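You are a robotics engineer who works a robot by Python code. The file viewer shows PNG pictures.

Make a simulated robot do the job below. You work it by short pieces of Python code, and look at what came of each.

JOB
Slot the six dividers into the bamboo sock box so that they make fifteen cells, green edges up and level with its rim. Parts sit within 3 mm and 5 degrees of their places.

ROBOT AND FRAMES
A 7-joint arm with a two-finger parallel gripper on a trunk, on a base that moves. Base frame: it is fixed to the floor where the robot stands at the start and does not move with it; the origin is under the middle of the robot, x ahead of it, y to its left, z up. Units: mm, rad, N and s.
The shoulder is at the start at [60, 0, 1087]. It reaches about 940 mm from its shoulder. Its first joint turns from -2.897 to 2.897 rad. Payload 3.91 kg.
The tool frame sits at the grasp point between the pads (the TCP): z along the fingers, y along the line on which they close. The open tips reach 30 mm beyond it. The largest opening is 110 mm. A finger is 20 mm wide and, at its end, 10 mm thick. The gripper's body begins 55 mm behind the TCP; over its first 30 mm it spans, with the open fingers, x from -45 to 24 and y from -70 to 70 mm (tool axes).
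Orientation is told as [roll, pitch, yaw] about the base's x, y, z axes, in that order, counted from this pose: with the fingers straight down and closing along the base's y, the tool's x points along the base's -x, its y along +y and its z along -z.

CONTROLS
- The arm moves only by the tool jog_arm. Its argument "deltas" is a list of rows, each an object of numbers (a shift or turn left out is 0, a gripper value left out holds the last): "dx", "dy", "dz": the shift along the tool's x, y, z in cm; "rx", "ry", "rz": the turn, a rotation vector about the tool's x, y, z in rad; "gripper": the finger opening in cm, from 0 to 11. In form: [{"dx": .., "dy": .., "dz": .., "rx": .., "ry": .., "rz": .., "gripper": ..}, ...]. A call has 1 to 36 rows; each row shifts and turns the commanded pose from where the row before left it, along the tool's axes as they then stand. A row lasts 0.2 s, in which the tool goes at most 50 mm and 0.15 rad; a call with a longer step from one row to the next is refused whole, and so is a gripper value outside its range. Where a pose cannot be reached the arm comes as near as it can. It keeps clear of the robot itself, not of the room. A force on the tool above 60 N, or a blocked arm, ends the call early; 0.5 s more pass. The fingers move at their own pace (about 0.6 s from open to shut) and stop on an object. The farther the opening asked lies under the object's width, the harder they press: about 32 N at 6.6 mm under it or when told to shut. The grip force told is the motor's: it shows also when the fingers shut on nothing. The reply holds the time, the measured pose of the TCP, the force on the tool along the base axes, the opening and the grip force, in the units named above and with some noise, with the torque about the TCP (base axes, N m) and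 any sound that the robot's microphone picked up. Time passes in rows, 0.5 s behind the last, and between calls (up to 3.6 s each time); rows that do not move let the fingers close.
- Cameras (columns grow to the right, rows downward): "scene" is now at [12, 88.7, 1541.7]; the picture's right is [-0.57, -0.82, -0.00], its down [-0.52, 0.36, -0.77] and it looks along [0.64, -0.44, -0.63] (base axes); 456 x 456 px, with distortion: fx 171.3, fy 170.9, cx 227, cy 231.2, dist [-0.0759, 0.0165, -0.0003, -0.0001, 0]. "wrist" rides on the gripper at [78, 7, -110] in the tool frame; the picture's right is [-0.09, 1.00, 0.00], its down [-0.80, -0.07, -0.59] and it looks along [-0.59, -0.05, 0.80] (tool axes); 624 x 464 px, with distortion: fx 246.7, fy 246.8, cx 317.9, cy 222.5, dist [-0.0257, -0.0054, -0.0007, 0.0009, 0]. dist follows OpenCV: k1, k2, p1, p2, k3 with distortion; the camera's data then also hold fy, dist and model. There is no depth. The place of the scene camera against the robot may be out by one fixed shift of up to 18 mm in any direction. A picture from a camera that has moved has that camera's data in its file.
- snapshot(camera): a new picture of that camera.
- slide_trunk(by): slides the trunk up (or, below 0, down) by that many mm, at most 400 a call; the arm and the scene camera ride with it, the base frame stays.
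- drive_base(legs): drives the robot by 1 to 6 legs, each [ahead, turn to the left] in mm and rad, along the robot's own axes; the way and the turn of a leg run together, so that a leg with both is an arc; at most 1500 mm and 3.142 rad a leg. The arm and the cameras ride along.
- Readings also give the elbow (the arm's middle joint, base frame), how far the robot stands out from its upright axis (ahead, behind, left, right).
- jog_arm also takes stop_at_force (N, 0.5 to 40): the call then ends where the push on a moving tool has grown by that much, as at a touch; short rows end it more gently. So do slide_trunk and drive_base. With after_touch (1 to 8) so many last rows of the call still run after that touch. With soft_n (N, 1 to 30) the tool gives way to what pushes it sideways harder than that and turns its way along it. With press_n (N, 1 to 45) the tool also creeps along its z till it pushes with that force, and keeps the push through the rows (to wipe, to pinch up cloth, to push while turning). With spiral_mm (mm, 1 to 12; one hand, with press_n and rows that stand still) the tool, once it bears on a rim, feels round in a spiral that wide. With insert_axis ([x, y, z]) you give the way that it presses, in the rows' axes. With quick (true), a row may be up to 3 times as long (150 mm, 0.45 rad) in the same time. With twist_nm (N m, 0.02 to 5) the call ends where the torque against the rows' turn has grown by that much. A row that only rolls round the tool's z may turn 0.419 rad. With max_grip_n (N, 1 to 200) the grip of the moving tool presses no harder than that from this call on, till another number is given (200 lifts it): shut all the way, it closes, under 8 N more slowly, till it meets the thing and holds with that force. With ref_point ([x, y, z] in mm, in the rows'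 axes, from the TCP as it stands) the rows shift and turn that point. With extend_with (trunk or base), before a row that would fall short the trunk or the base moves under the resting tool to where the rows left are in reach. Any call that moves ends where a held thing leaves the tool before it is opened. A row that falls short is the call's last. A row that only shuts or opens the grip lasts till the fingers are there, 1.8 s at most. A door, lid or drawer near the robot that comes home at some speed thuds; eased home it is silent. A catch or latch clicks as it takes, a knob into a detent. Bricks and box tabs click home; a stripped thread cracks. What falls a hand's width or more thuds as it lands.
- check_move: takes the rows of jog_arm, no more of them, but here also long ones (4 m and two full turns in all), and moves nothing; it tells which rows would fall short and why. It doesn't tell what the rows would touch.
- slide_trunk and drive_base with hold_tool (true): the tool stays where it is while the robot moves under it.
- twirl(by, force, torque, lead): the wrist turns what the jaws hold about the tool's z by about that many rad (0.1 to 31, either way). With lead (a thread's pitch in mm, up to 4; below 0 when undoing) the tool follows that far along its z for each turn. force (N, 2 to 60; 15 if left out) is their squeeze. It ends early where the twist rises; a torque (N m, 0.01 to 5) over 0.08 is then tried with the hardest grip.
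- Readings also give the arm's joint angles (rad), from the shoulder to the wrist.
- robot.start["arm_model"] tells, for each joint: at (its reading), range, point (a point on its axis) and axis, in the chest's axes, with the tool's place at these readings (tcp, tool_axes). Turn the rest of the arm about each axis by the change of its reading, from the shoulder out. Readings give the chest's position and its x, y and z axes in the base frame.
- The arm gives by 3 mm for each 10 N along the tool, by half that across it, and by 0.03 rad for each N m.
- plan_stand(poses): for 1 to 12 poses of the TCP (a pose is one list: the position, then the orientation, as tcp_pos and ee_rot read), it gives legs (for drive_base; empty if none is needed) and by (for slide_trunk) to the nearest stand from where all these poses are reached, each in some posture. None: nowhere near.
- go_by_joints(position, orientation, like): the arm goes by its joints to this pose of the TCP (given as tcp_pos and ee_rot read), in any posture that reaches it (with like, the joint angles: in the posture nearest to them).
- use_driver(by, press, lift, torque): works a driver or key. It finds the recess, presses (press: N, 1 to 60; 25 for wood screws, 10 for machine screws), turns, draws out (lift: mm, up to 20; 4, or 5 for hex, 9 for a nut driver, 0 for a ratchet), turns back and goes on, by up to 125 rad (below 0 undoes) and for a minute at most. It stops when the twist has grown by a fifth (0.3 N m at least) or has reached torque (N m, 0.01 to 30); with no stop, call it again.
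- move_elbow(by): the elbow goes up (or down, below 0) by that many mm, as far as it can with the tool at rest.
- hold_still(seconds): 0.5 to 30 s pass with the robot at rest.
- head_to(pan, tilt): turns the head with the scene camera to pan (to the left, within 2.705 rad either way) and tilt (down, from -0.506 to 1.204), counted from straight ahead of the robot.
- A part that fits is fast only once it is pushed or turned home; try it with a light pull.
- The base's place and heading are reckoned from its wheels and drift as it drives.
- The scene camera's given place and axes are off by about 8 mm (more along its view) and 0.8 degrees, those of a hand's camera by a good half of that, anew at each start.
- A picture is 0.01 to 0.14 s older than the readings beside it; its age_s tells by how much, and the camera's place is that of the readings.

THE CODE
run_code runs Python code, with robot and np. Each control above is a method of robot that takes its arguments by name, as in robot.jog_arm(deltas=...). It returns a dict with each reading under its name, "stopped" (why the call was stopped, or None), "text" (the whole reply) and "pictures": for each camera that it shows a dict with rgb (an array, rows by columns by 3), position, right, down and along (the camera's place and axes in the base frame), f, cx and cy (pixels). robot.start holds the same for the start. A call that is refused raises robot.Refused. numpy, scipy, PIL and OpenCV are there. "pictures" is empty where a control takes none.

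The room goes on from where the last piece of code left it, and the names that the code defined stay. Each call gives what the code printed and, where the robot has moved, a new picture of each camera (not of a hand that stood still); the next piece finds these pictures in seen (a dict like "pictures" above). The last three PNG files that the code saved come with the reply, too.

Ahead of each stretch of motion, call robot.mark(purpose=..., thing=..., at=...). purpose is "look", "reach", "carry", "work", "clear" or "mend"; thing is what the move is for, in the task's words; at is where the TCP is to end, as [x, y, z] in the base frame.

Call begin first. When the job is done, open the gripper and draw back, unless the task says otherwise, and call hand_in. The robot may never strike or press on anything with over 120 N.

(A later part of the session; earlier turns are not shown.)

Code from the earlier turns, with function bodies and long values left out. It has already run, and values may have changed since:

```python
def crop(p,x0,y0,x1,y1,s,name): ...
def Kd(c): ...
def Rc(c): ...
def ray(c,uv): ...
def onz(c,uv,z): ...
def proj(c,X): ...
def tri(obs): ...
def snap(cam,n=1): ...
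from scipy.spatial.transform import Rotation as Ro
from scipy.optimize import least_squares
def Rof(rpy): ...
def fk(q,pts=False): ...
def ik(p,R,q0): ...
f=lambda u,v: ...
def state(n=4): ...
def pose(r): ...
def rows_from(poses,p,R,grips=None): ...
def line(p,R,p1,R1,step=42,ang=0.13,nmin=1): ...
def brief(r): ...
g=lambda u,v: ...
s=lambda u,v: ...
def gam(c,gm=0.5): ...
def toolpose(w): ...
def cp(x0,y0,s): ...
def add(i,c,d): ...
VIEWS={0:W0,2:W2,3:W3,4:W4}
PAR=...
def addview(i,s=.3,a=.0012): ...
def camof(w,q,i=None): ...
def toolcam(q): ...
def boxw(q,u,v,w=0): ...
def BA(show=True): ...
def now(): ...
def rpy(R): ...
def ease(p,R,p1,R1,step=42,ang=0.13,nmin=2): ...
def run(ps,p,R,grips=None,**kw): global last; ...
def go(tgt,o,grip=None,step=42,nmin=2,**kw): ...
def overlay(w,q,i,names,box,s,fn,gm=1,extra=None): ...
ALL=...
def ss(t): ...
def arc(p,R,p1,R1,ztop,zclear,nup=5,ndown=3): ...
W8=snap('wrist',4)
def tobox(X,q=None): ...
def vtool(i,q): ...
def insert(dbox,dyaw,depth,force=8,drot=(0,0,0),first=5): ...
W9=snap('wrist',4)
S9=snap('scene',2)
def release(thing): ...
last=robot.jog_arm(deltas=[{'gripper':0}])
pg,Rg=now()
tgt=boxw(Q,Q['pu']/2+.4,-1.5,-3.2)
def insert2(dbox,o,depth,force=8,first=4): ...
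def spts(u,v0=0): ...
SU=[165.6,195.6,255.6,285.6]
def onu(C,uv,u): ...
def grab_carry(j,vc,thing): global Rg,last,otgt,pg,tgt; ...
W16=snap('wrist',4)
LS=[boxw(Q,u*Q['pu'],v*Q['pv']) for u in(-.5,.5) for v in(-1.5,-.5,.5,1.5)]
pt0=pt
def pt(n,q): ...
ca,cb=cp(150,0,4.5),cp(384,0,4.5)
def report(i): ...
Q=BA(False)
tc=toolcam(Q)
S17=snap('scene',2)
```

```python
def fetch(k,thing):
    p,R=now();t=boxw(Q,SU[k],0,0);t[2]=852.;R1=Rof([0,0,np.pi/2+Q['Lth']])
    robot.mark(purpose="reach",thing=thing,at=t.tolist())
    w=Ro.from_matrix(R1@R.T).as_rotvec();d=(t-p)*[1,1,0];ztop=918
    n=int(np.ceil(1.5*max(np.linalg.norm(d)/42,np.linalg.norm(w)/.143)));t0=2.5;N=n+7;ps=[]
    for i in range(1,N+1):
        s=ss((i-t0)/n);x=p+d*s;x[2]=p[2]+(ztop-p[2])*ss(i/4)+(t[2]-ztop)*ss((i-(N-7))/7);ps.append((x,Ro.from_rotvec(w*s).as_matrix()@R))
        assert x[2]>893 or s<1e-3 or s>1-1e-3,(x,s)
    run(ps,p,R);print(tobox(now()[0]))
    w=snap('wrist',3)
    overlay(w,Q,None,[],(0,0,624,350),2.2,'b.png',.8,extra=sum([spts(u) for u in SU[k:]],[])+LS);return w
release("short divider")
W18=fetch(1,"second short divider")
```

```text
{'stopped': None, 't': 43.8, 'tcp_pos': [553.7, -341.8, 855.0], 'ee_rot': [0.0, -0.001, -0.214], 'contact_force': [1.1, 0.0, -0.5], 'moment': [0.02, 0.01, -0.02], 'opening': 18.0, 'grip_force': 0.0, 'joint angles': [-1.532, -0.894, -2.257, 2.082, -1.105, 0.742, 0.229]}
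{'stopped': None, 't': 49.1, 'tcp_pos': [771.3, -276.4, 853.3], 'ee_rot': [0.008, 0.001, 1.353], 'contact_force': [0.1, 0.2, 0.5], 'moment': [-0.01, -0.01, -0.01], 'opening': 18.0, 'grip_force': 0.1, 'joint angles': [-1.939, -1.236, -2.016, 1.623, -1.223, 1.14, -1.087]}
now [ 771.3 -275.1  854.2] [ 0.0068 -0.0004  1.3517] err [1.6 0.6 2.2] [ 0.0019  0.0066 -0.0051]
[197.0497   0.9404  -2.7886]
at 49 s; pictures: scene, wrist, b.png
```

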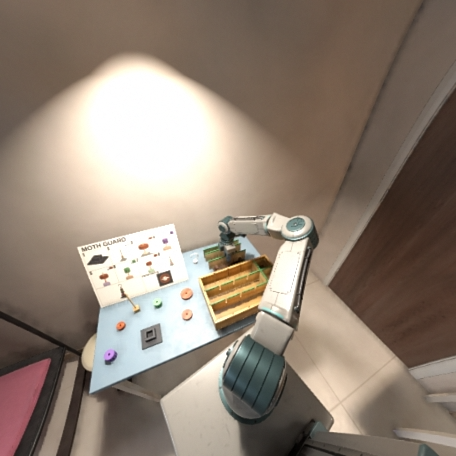

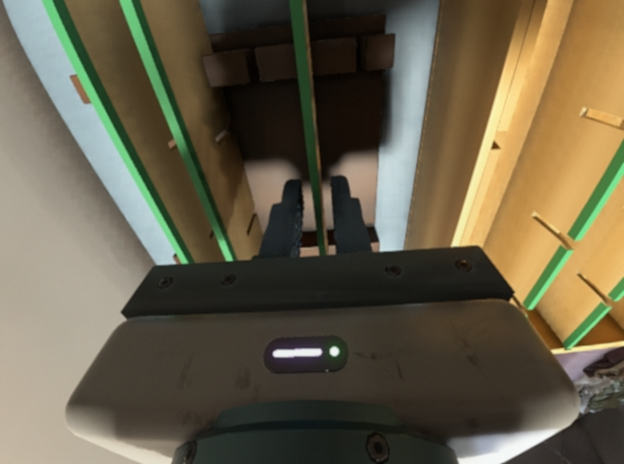

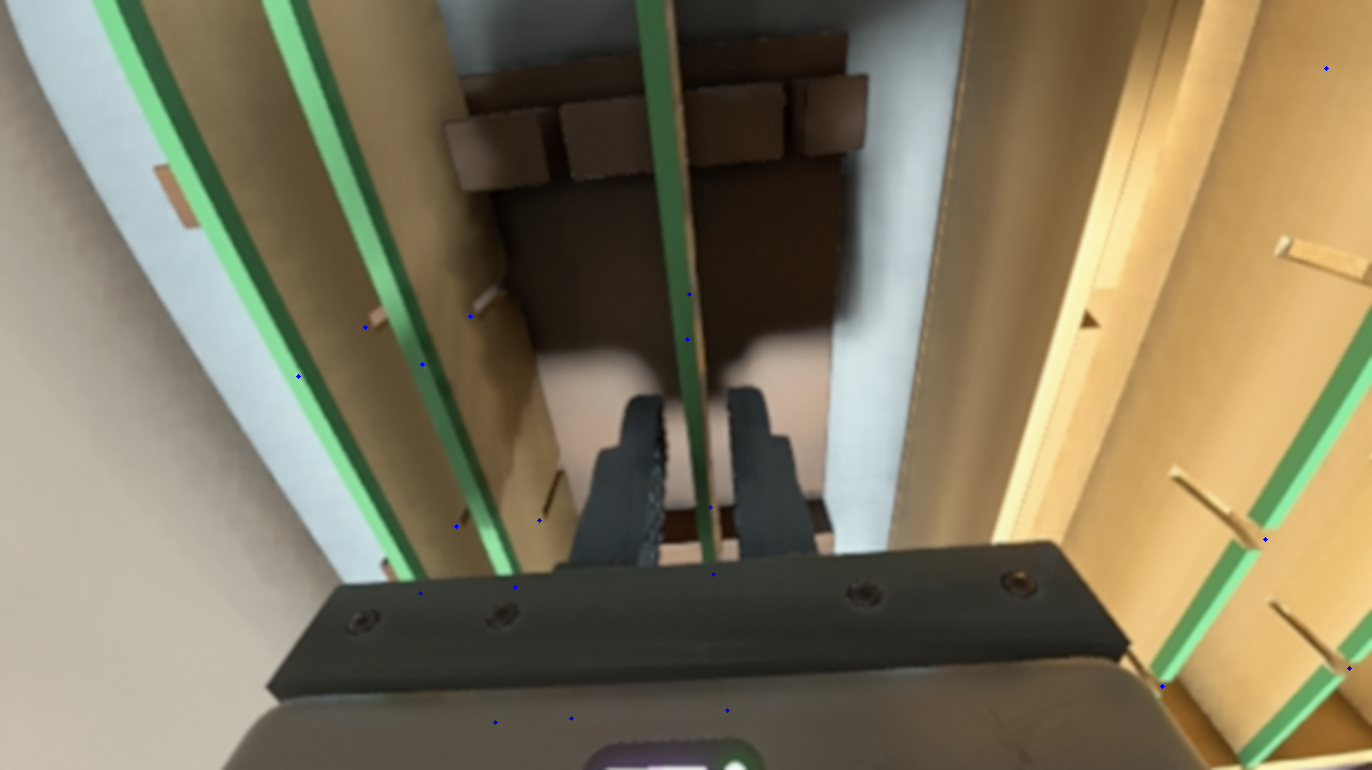

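```python
grab_carry(2,0,"second short divider")
W19=snap('wrist',4)
overlay(W19,Q,None,ALL,(90,0,330,270),4.5,'a.png',extra=LS)
overlay(W19,Q,None,ALL,(330,0,624,270),4.5,'b.png',extra=LS)
```

```text
{'stopped': None, 't': 49.6, 'tcp_pos': [771.0, -276.4, 853.3], 'ee_rot': [0.008, 0.001, 1.353], 'contact_force': [0.5, -0.7, 0.5], 'moment': [0.0, 0.04, 0.0], 'opening': 3.3, 'grip_force': 32.5, 'joint angles': [-1.939, -1.237, -2.016, 1.621, -1.222, 1.141, -1.087]}
grasp [196.7649   0.8364  -2.8908] [ 0.0081 -0.0005  1.3525]
target [  0.8364 -35.9258  -0.1923]
{'stopped': None, 't': 54.3, 'tcp_pos': [569.3, -269.3, 929.2], 'ee_rot': [-0.004, -0.006, -0.211], 'contact_force': [0.2, 1.0, -0.4], 'moment': [0.03, -0.02, 0.02], 'opening': 3.0, 'grip_force': 32.5, 'joint angles': [-1.496, -0.696, -2.059, 2.225, -0.935, 0.782, 0.29]}
now [ 570.1 -268.6  931.2] [-0.0031 -0.007  -0.2121] err [-1.6  0.8 -1.6] [-0.0044 -0.0057  0.0023]
[ -0.9452 -35.4701  74.196 ]
at 54 s; pictures: scene, wrist, a.png, b.png
```

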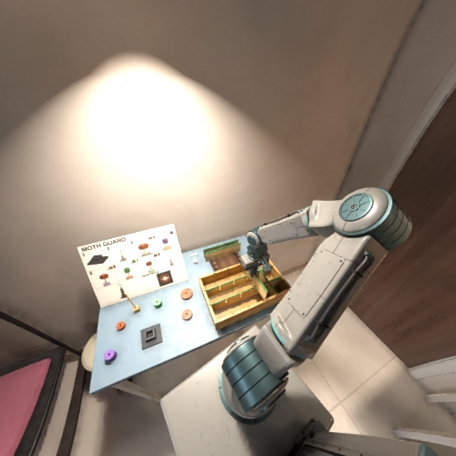

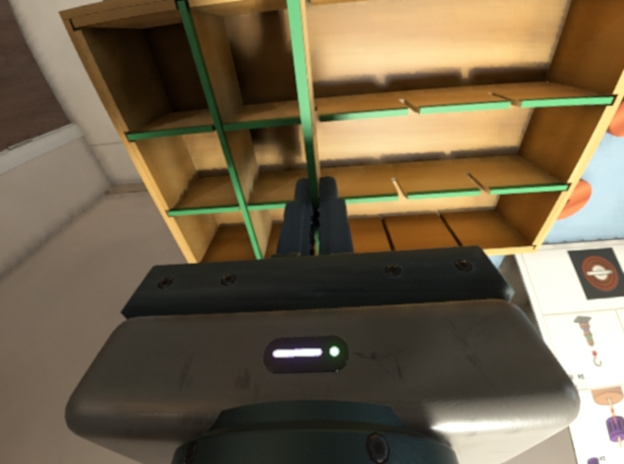

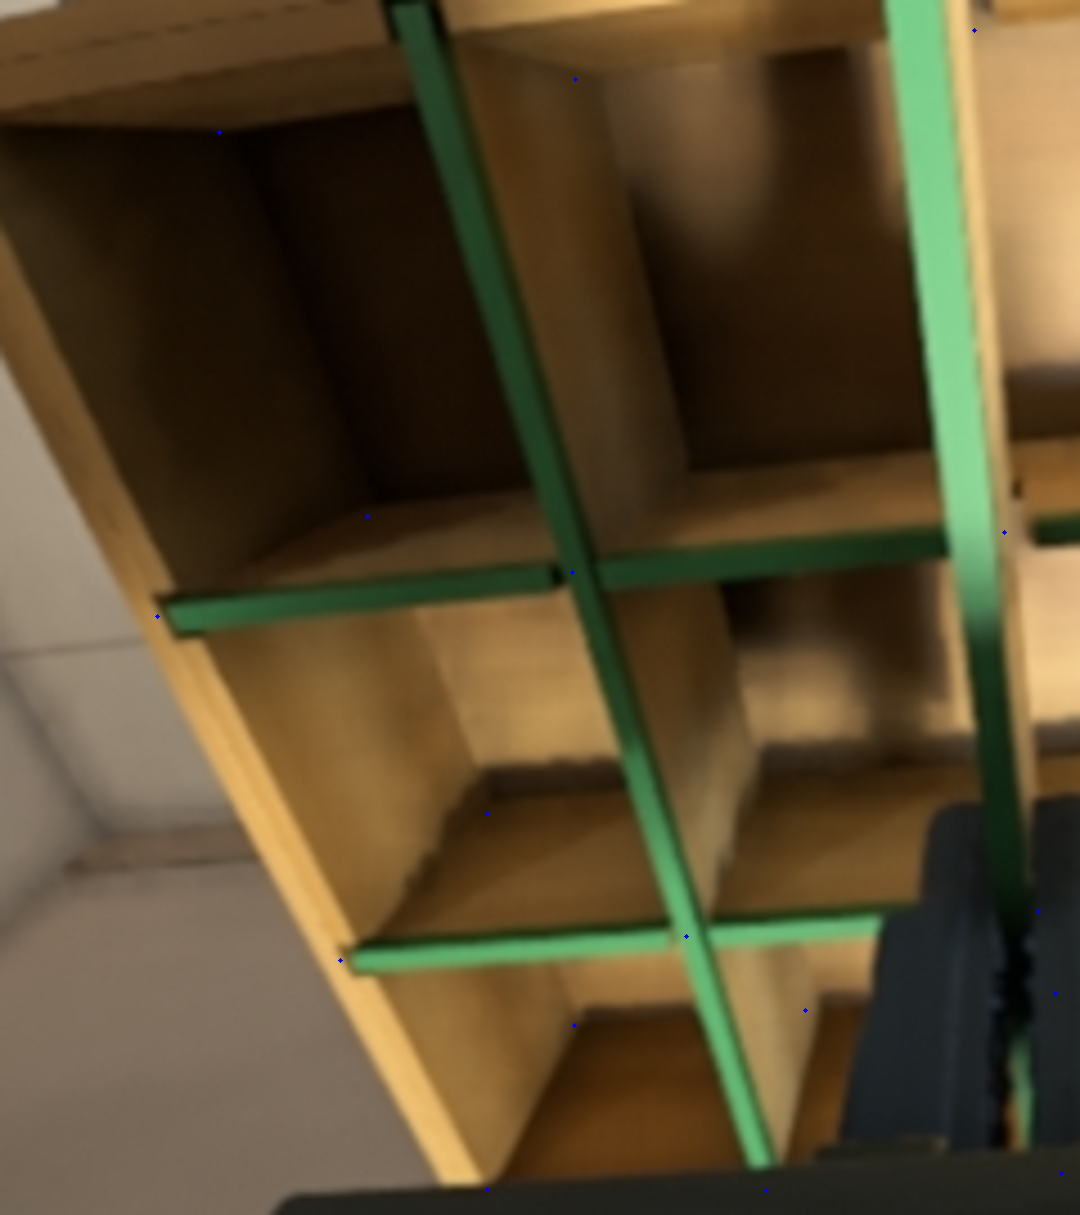

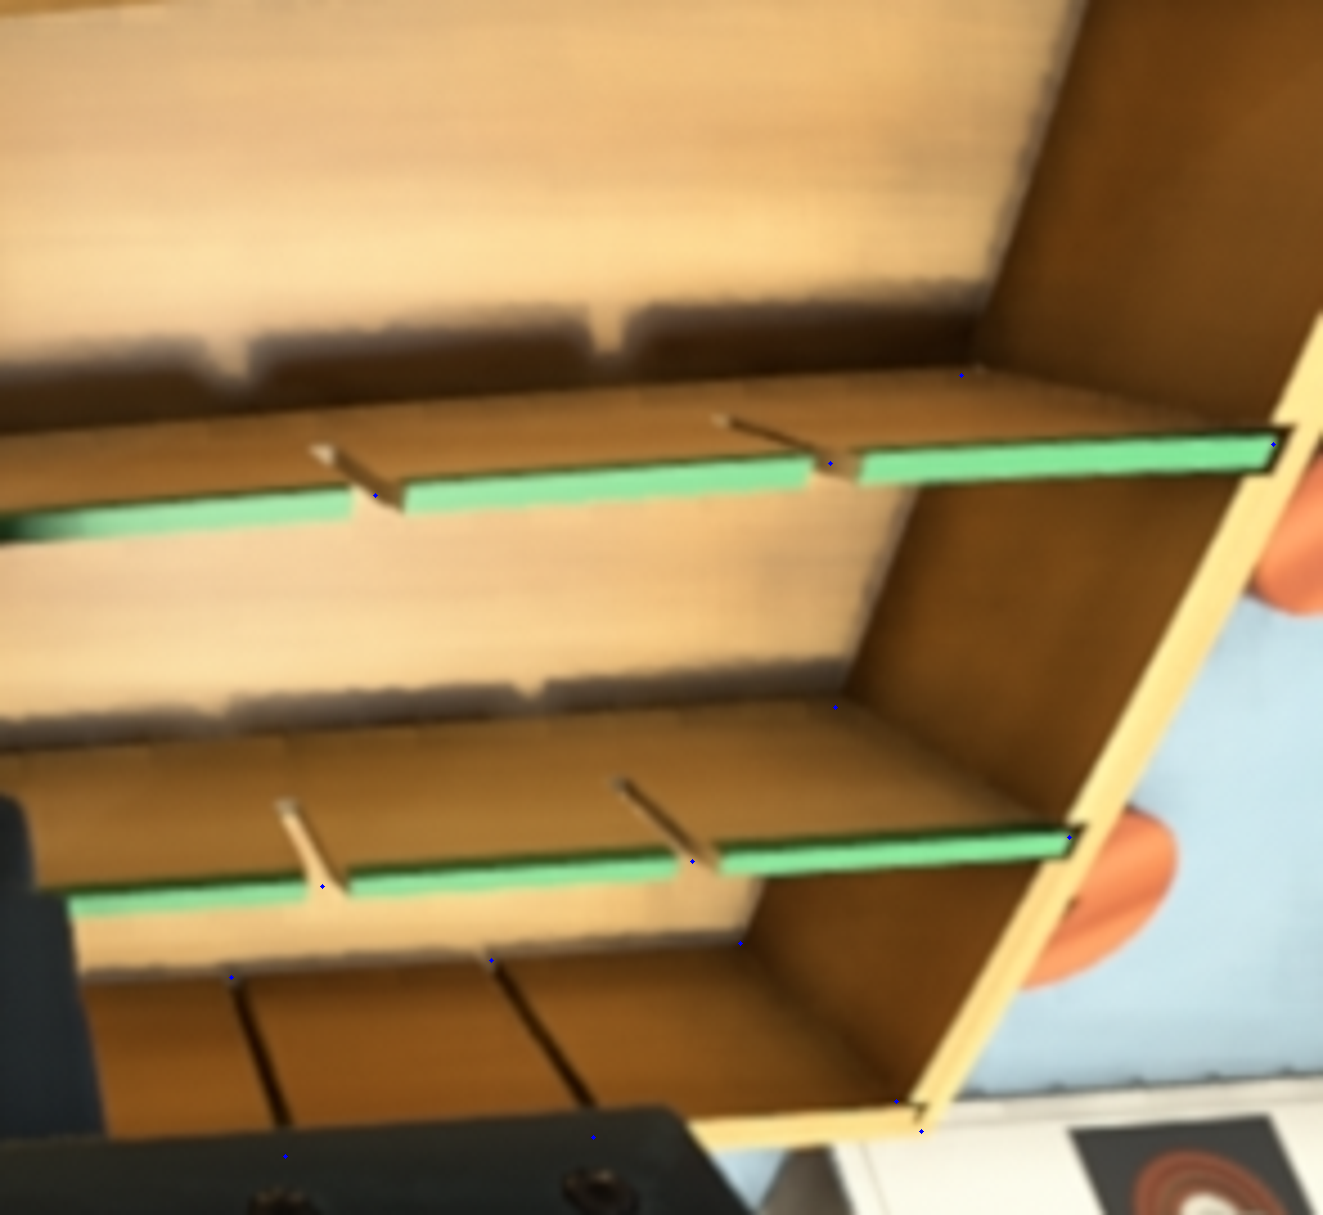

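```python
def localfit(w,obs):
    sg=np.array([3,3,1,.002,.002,.006,1,1]);ks=['v99'+k for k in'xyzabc']+['P1v','P2v'];VIEWS[99]=w
    def res(x):
        q=dict(Q,**dict(zip(ks,x*sg)));C=camof(w,q,99)
        return np.r_[np.concatenate([(proj(C,pt(n,q))[0]-uv)/(.7 if n[0] in 'dg' else .4) for n,uv in obs]),x]
    s=least_squares(res,np.zeros(8),loss='soft_l1',f_scale=2);q=dict(Q,**dict(zip(ks,s.x*sg)));print(s.x*sg,'rms',s.fun.std())
    p,R=vtool(99,q);del VIEWS[99]
    print('tcp in box',tobox(p),rpy(R),'target',tobox(tgt),otgt);return p,R
ob=lambda c,**d:[(n,c(*uv)) for n,uv in d.items()]
ca,cb=cp(90,0,4.5),cp(330,0,4.5)
pl,Rl=localfit(W19,ob(ca,b_r1=(166,617),b_r2=(346,961),P1_1=(577,575),P2_1=(690,938),d_fr=(580,1020))+ob(cb,P1_3=(378,499),P1_4=(836,470),P2_3=(328,889),P2_4=(700,864),b_l1=(1284,450),b_l2=(1078,841),i_fl=(908,1101),d_fl=(746,942),g_f3=(236,982),g_f4=(497,965)))
```

```text
[-0.6705 -1.4454 -0.3386 -0.0009  0.0002  0.0011 -0.9219 -0.4901] rms 0.784920987227132
tcp in box [ -1.2928 -37.0251  73.8575] [-0.004 -0.007 -0.211] target [  0.8364 -35.9258  -0.1923] [0, np.float64(-0.0005122653058489135), np.float64(-0.2144352384805063)]
at 54 s; pictures: none, as the robot has not moved
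```

```python
r=insert2((1.7,.6),[0,-0.001,Q['th']-.001],77)
W20=snap('wrist',2);S20=snap('scene',2)
crop(S20,185,230,305,335,8,'b.png')
```

```text
{'stopped': "stopped in row 16: the force on the tool changed by as much as was asked; the commanded pose now lies on the row's line, as far along as the tool got", 't': 58.3, 'tcp_pos': [571.9, -269.7, 855.7], 'ee_rot': [-0.001, 0.003, -0.212], 'contact_force': [-0.1, 0.1, 2.4], 'moment': [0.0, 0.03, -0.04], 'opening': 3.0, 'grip_force': 31.8, 'joint angles': [-1.639, -0.84, -2.246, 2.218, -1.159, 0.688, 0.464]}
now [ 571.9 -269.8  856.5] [ 0.0023  0.0027 -0.2132] err [ 0.1 -1.4  2.3] [0.003  0.0031 0.0023]
box [  1.1243 -36.2288  -0.5009]
at 58 s; pictures: scene, wrist, b.png
```

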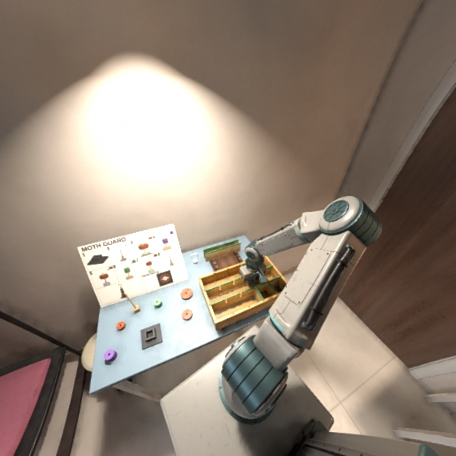

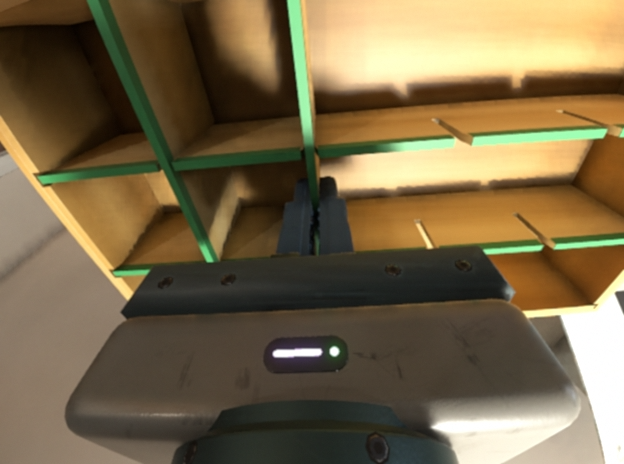

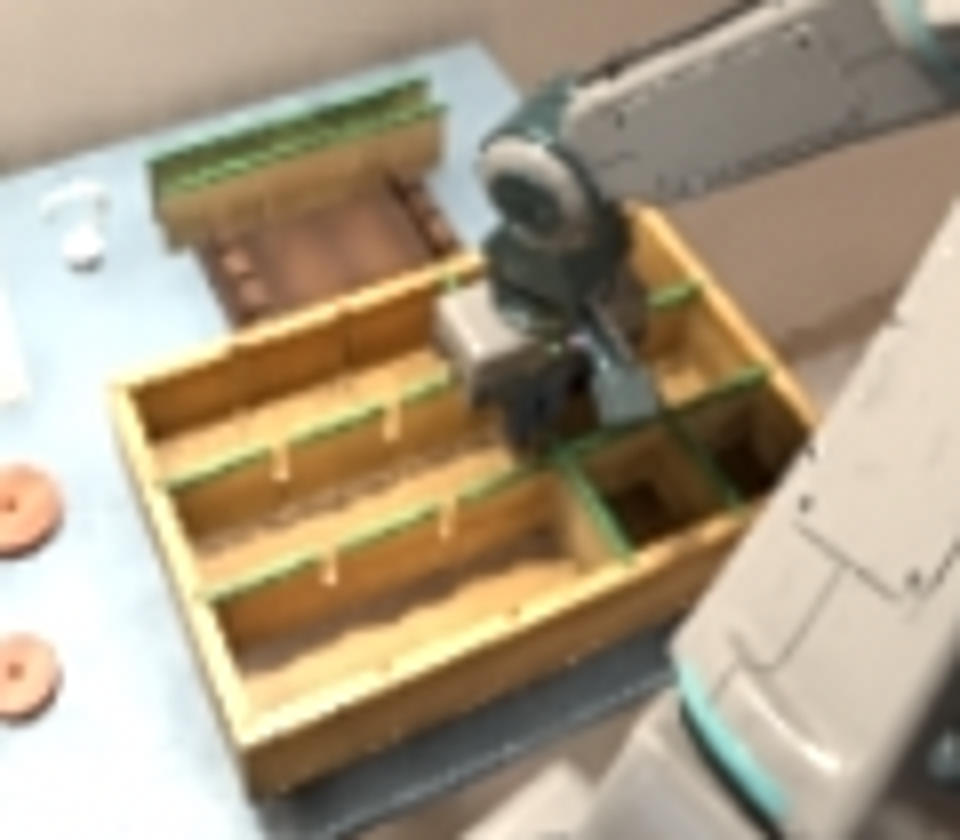

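```python
release("second short divider")
W21=fetch(2,"third short divider")
```

```text
{'stopped': None, 't': 58.9, 'tcp_pos': [571.9, -269.8, 855.6], 'ee_rot': [-0.001, 0.003, -0.212], 'contact_force': [1.2, -0.8, -0.5], 'moment': [-0.03, -0.03, -0.01], 'opening': 18.1, 'grip_force': 0.0, 'joint angles': [-1.639, -0.84, -2.246, 2.218, -1.159, 0.688, 0.464]}
{'stopped': None, 't': 64.0, 'tcp_pos': [827.8, -289.6, 850.5], 'ee_rot': [-0.001, -0.002, 1.354], 'contact_force': [0.7, 0.8, -0.5], 'moment': [0.02, 0.0, -0.01], 'opening': 18.1, 'grip_force': 0.1, 'joint angles': [-2.065, -1.311, -2.016, 1.368, -1.201, 1.206, -1.19]}
now [ 829.5 -289.7  850.2] [ 0.0006 -0.0033  1.3505] err [ 1.2 -1.2 -1.8] [ 0.0033 -0.0001 -0.0063]
[257.0452  -0.9086  -6.823 ]
at 64 s; pictures: scene, wrist, b.png
```

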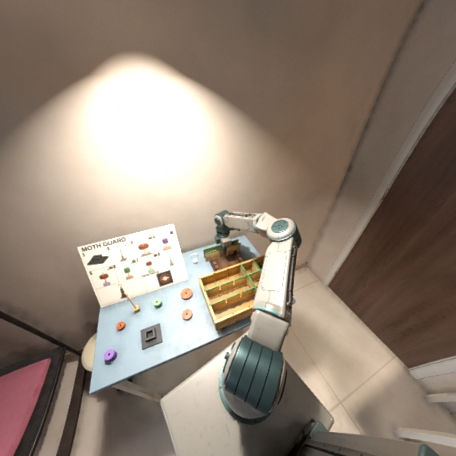

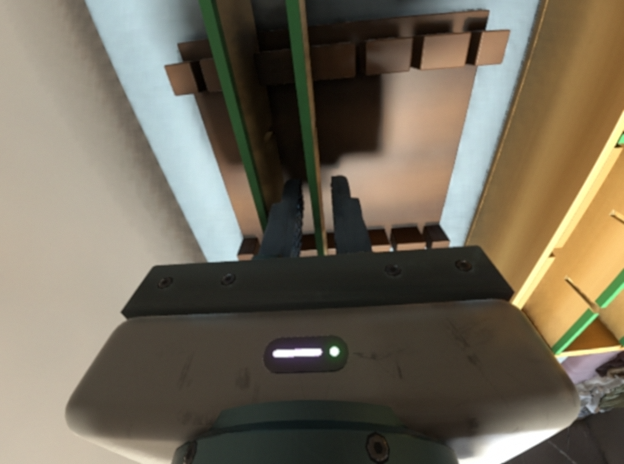

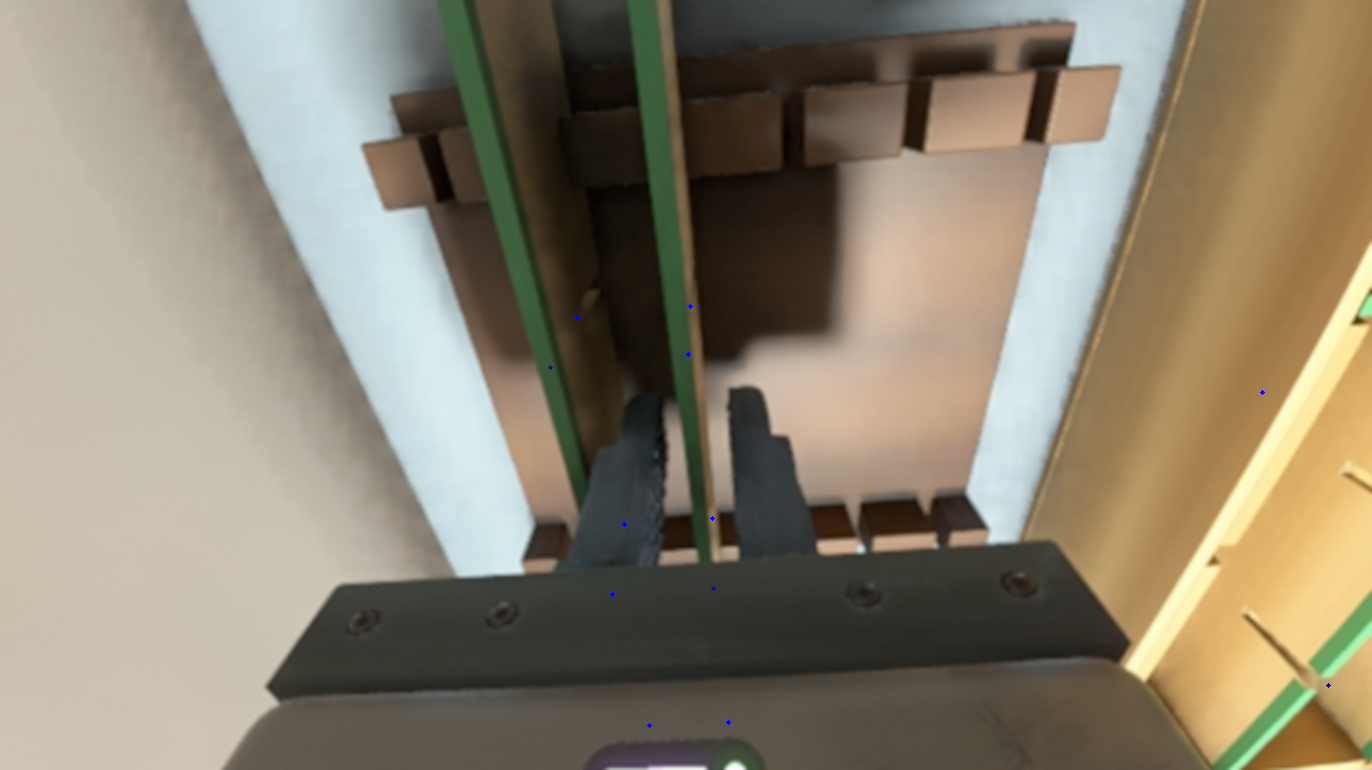

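```python
grab_carry(3,0.2,"third short divider")
W22=snap('wrist',4)
overlay(W22,Q,None,ALL,(30,0,320,280),4.5,'a.png',extra=LS)
overlay(W22,Q,None,ALL,(330,0,624,270),4.5,'b.png',extra=LS)
```

```text
{'stopped': None, 't': 64.6, 'tcp_pos': [827.5, -289.5, 850.3], 'ee_rot': [0.0, -0.003, 1.362], 'contact_force': [-1.0, 0.1, 0.1], 'moment': [0.0, -0.04, 0.01], 'opening': 3.2, 'grip_force': 32.1, 'joint angles': [-2.063, -1.311, -2.016, 1.37, -1.203, 1.206, -1.197]}
grasp [255.4745  -0.6934  -5.4953] [ 0.001  -0.0024  1.3602]
target [-0.8934 35.9258 -2.7968]
{'stopped': None, 't': 69.5, 'tcp_pos': [585.3, -196.5, 929.1], 'ee_rot': [-0.005, -0.004, -0.218], 'contact_force': [1.0, 0.3, -1.1], 'moment': [0.01, -0.01, 0.04], 'opening': 3.1, 'grip_force': 32.0, 'joint angles': [-1.632, -0.642, -2.039, 2.327, -0.939, 0.728, 0.51]}
now [ 586.  -195.6  929. ] [-0.0041 -0.0043 -0.2182] err [ 0.7  3.2 -1.2] [-0.0044 -0.001  -0.0038]
[-0.9001 39.2488 71.994 ]
at 69 s; pictures: scene, wrist, a.png, b.png
```

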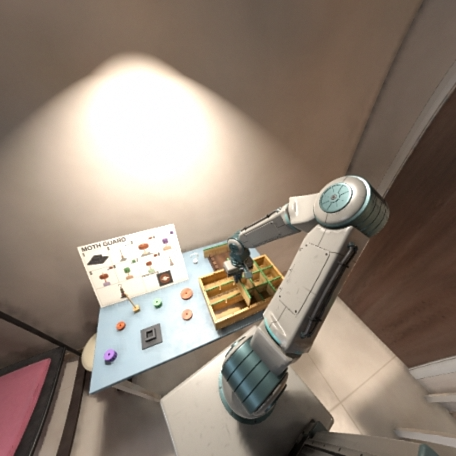

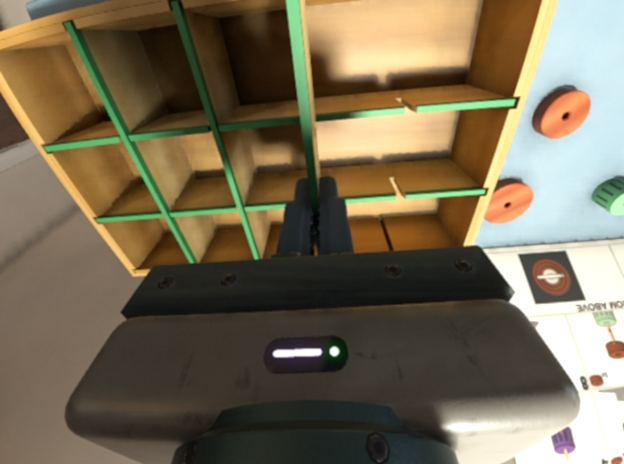

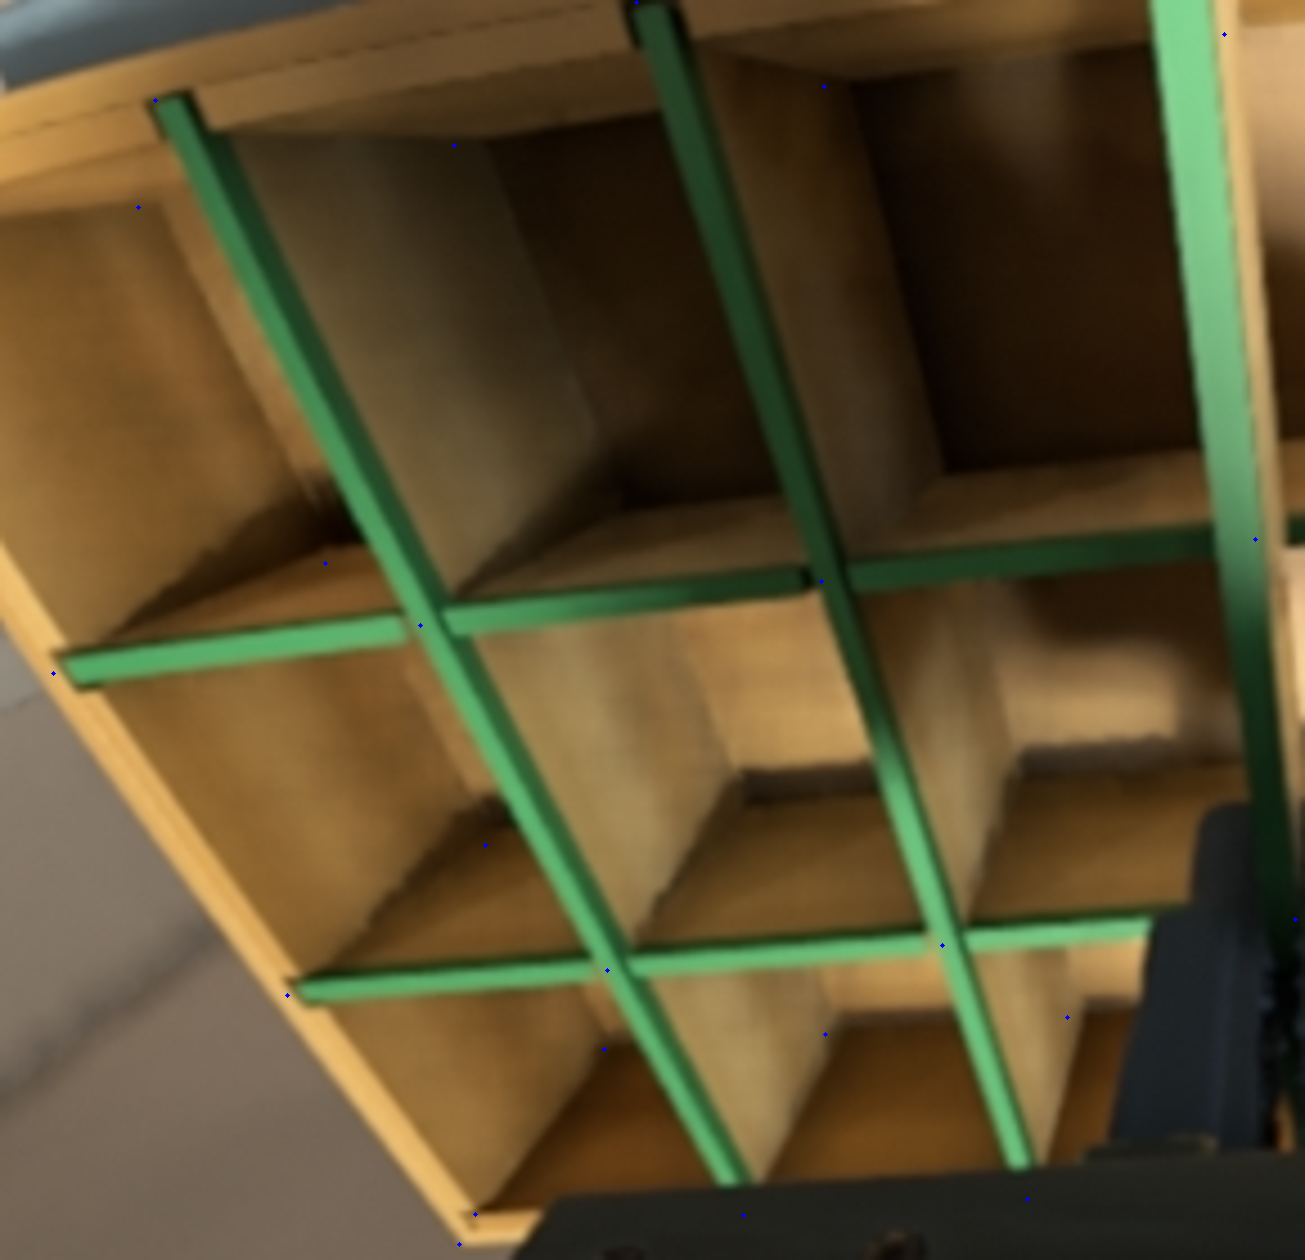

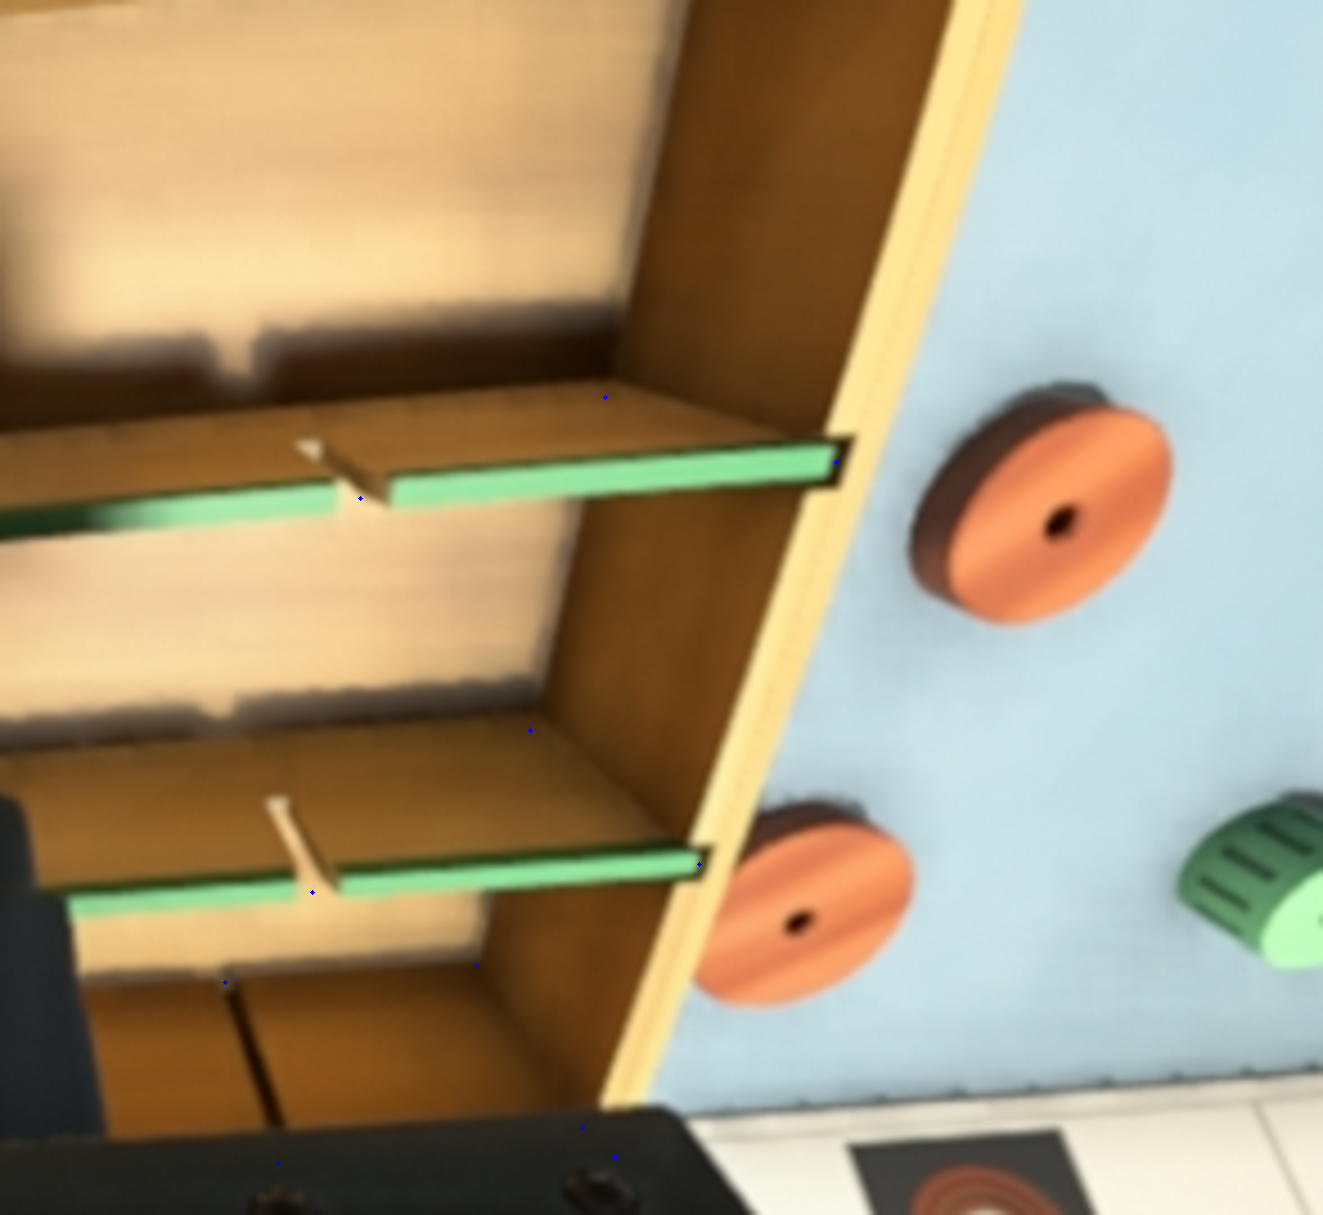

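```python
ca,cb=cp(30,0,4.5),cp(330,0,4.5)
pl,Rl=localfit(W22,ob(ca,b_r1=(64,671),b_r2=(296,994),P1_1=(427,622),P2_1=(613,968),P1_2=(826,578),P2_2=(947,941),b_n1=(168,94),o_fr=(467,1245),i_fr=(482,1211))+ob(cb,P1_4=(363,494),P2_4=(318,888),b_l1=(846,460),b_l2=(706,861),d_fl=(482,962),g_f4=(230,983)))
print(tobox(now()[0]))
```

```text
[ 0.0398 -1.7565  0.6573  0.0006  0.0008 -0.0004 -0.7633 -0.4559] rms 0.6175722924006664
tcp in box [-0.4874 37.5411 72.6514] [-0.0036 -0.0034 -0.2186] target [-0.8934 35.9258 -2.7968] [0, np.float64(-0.002383878148253471), np.float64(-0.2144352384805063)]
[-0.9001 39.2488 71.994 ]
at 69 s; pictures: none, as the robot has not moved
```

```python
r=insert2((-.5,-1.8),[0,-0.0035,Q['th']],78.2)
W23=snap('wrist',2);S23=snap('scene',2)
crop(S23,185,230,305,335,8,'b.png')
```

```text
{'stopped': "stopped in row 16: the force on the tool changed by as much as was asked; the commanded pose now lies on the row's line, as far along as the tool got", 't': 73.5, 'tcp_pos': [584.7, -198.1, 852.3], 'ee_rot': [-0.001, -0.004, -0.216], 'contact_force': [2.3, -0.8, 1.6], 'moment': [-0.05, 0.02, 0.0], 'opening': 3.1, 'grip_force': 31.8, 'joint angles': [-1.78, -0.805, -2.244, 2.334, -1.253, 0.635, 0.749]}
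now [ 584.4 -198.2  852.2] [-0.0011 -0.0055 -0.2169] err [-0.8 -1.   1.5] [-0.0015 -0.0018 -0.0025]
box [-1.9743 36.3419 -4.7333]
at 74 s; pictures: scene, wrist, b.png
```

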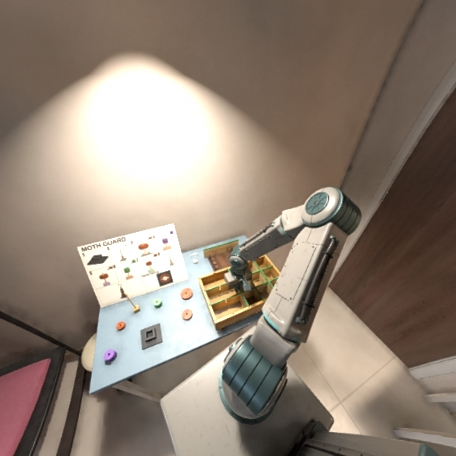

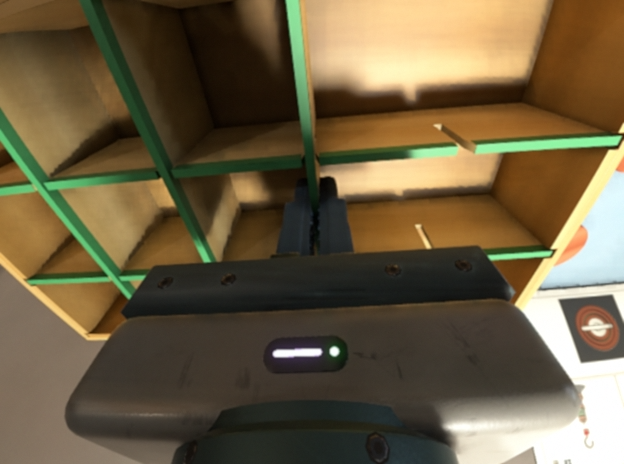

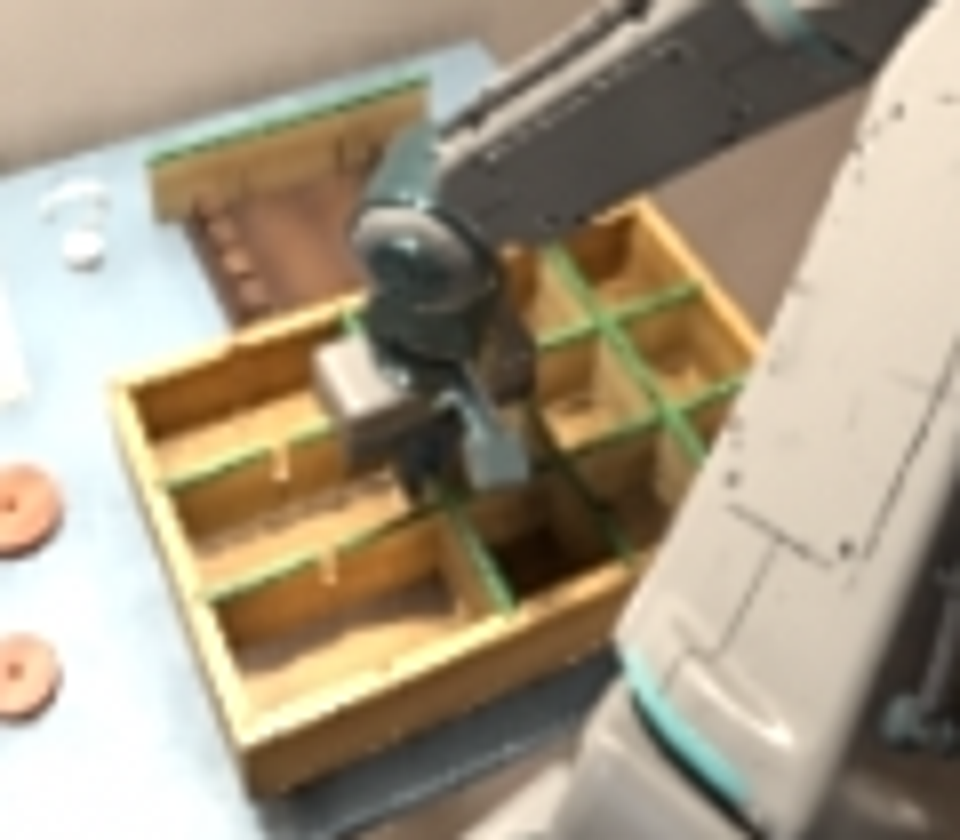

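```python
release("third short divider")
W24=fetch(3,"fourth short divider")
```

```text
{'stopped': None, 't': 74.1, 'tcp_pos': [583.8, -196.7, 853.3], 'ee_rot': [-0.001, -0.004, -0.216], 'contact_force': [-0.5, -0.4, 0.0], 'moment': [-0.01, -0.02, -0.01], 'opening': 18.1, 'grip_force': 0.1, 'joint angles': [-1.78, -0.803, -2.244, 2.337, -1.255, 0.634, 0.752]}
{'stopped': None, 't': 79.3, 'tcp_pos': [857.7, -296.0, 852.6], 'ee_rot': [0.001, -0.007, 1.357], 'contact_force': [-0.4, -0.7, 0.2], 'moment': [0.01, 0.02, 0.02], 'opening': 18.1, 'grip_force': 0.1, 'joint angles': [-2.154, -1.323, -2.061, 1.211, -1.136, 1.222, -1.274]}
now [ 858.5 -294.8  852.1] [ 0.0023 -0.0086  1.3577] err [0.9 0.1 0.1] [0.0089 0.0004 0.0009]
[286.4675   0.2652  -4.9133]
at 79 s; pictures: scene, wrist, b.png
```

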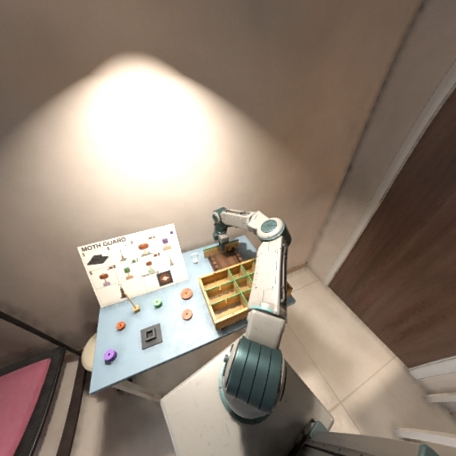

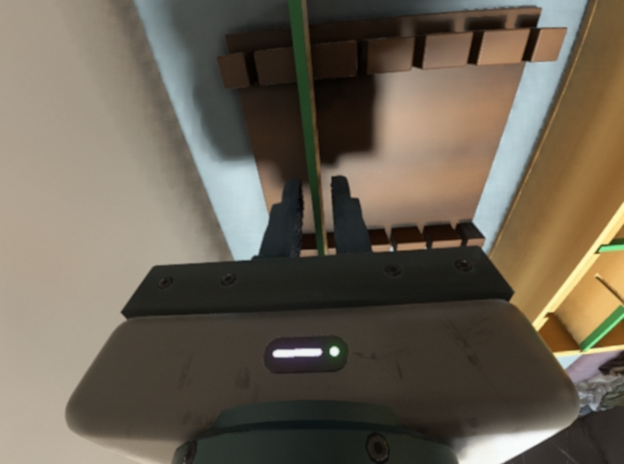

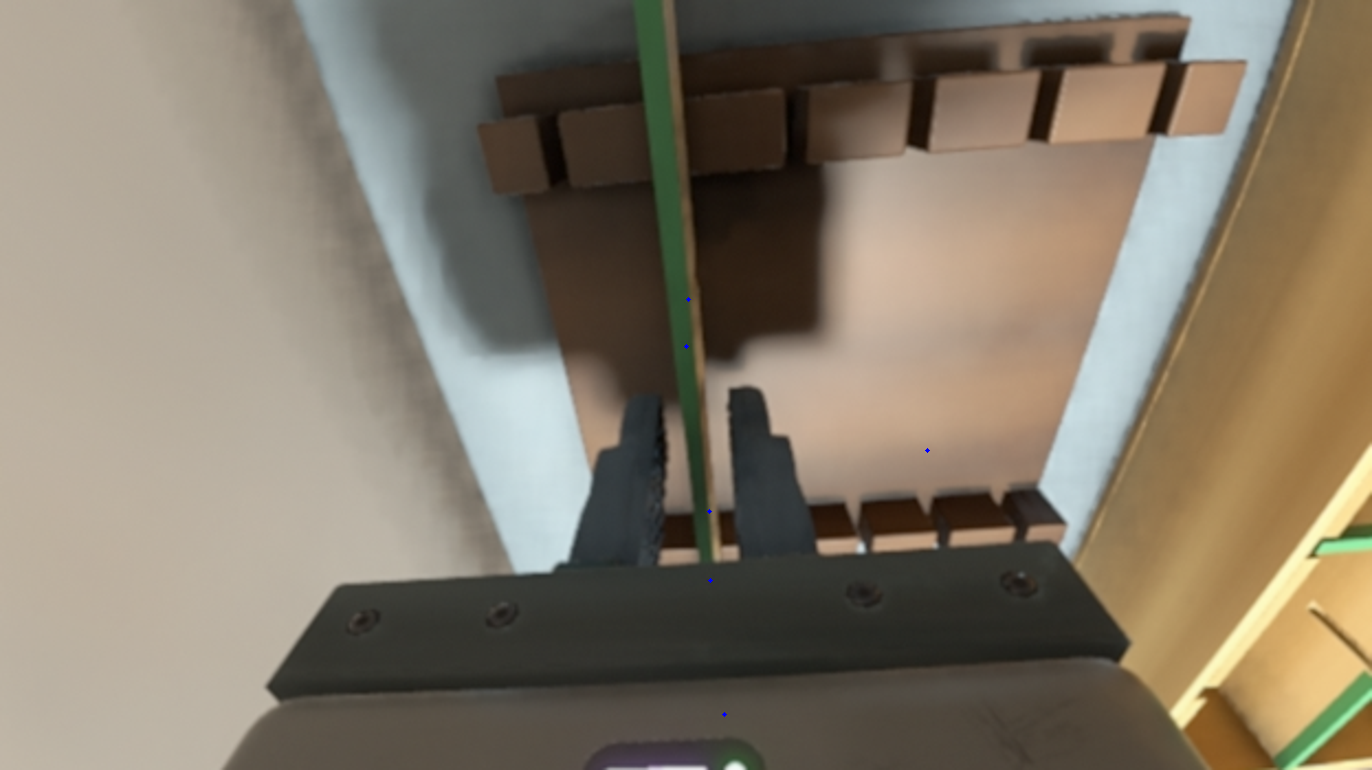

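```python
X,e=tri([(camof(W8,Q),(99,291)),(camof(W9,Q),(57,344))]);hb=tobox(X);print(hb,e)
X2,e=tri([(camof(W9,Q),(57,344)),(S9,(185+77/8-.5,230+208/8-.5))]);print(tobox(X2),e)
s=np.linspace(0,1,50);E=np.c_[285.6*(1-s)+110*np.sin(s*np.pi/2),108*s+110*np.cos(s*np.pi/2)];dm=np.linalg.norm(E-tobox(X2)[:2],axis=1).min();print(dm)
```

```text
[274.2592 161.7705 -17.8864] [0.4, 0.4]
[275.2952 164.9824 -20.9784] [3.1, 3.1]
40.70565115828941
at 79 s; pictures: none, as the robot has not moved
```

```python
grab_carry(4,0.2,"fourth short divider")
W25=snap('wrist',4)
overlay(W25,Q,None,ALL,(30,0,320,290),4.5,'a.png',extra=LS)
overlay(W25,Q,None,ALL,(280,0,480,270),4.5,'b.png',extra=LS)
```

```text
{'stopped': None, 't': 79.8, 'tcp_pos': [857.7, -296.1, 852.7], 'ee_rot': [0.001, -0.007, 1.357], 'contact_force': [-0.1, 0.0, 0.4], 'moment': [0.03, 0.04, 0.02], 'opening': 3.1, 'grip_force': 32.7, 'joint angles': [-2.154, -1.325, -2.061, 1.21, -1.136, 1.223, -1.274]}
grasp [286.4387   0.2512  -4.8252] [ 0.0026 -0.0085  1.3577]
target [  0.0512 107.7774  -2.1267]
{'stopped': None, 't': 84.6, 'tcp_pos': [601.5, -129.3, 929.9], 'ee_rot': [-0.005, -0.012, -0.213], 'contact_force': [-0.9, -0.5, -0.5], 'moment': [0.01, 0.0, 0.01], 'opening': 3.3, 'grip_force': 31.9, 'joint angles': [-1.855, -0.543, -2.103, 2.388, -0.864, 0.632, 0.646]}
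now [ 602.8 -128.4  930.4] [-0.0036 -0.0117 -0.2137] err [ 1.3  0.5 -0.4] [-0.0042 -0.0024  0.0007]
[  1.2197 108.5024  73.4728]
at 85 s; pictures: scene, wrist, a.png, b.png
```

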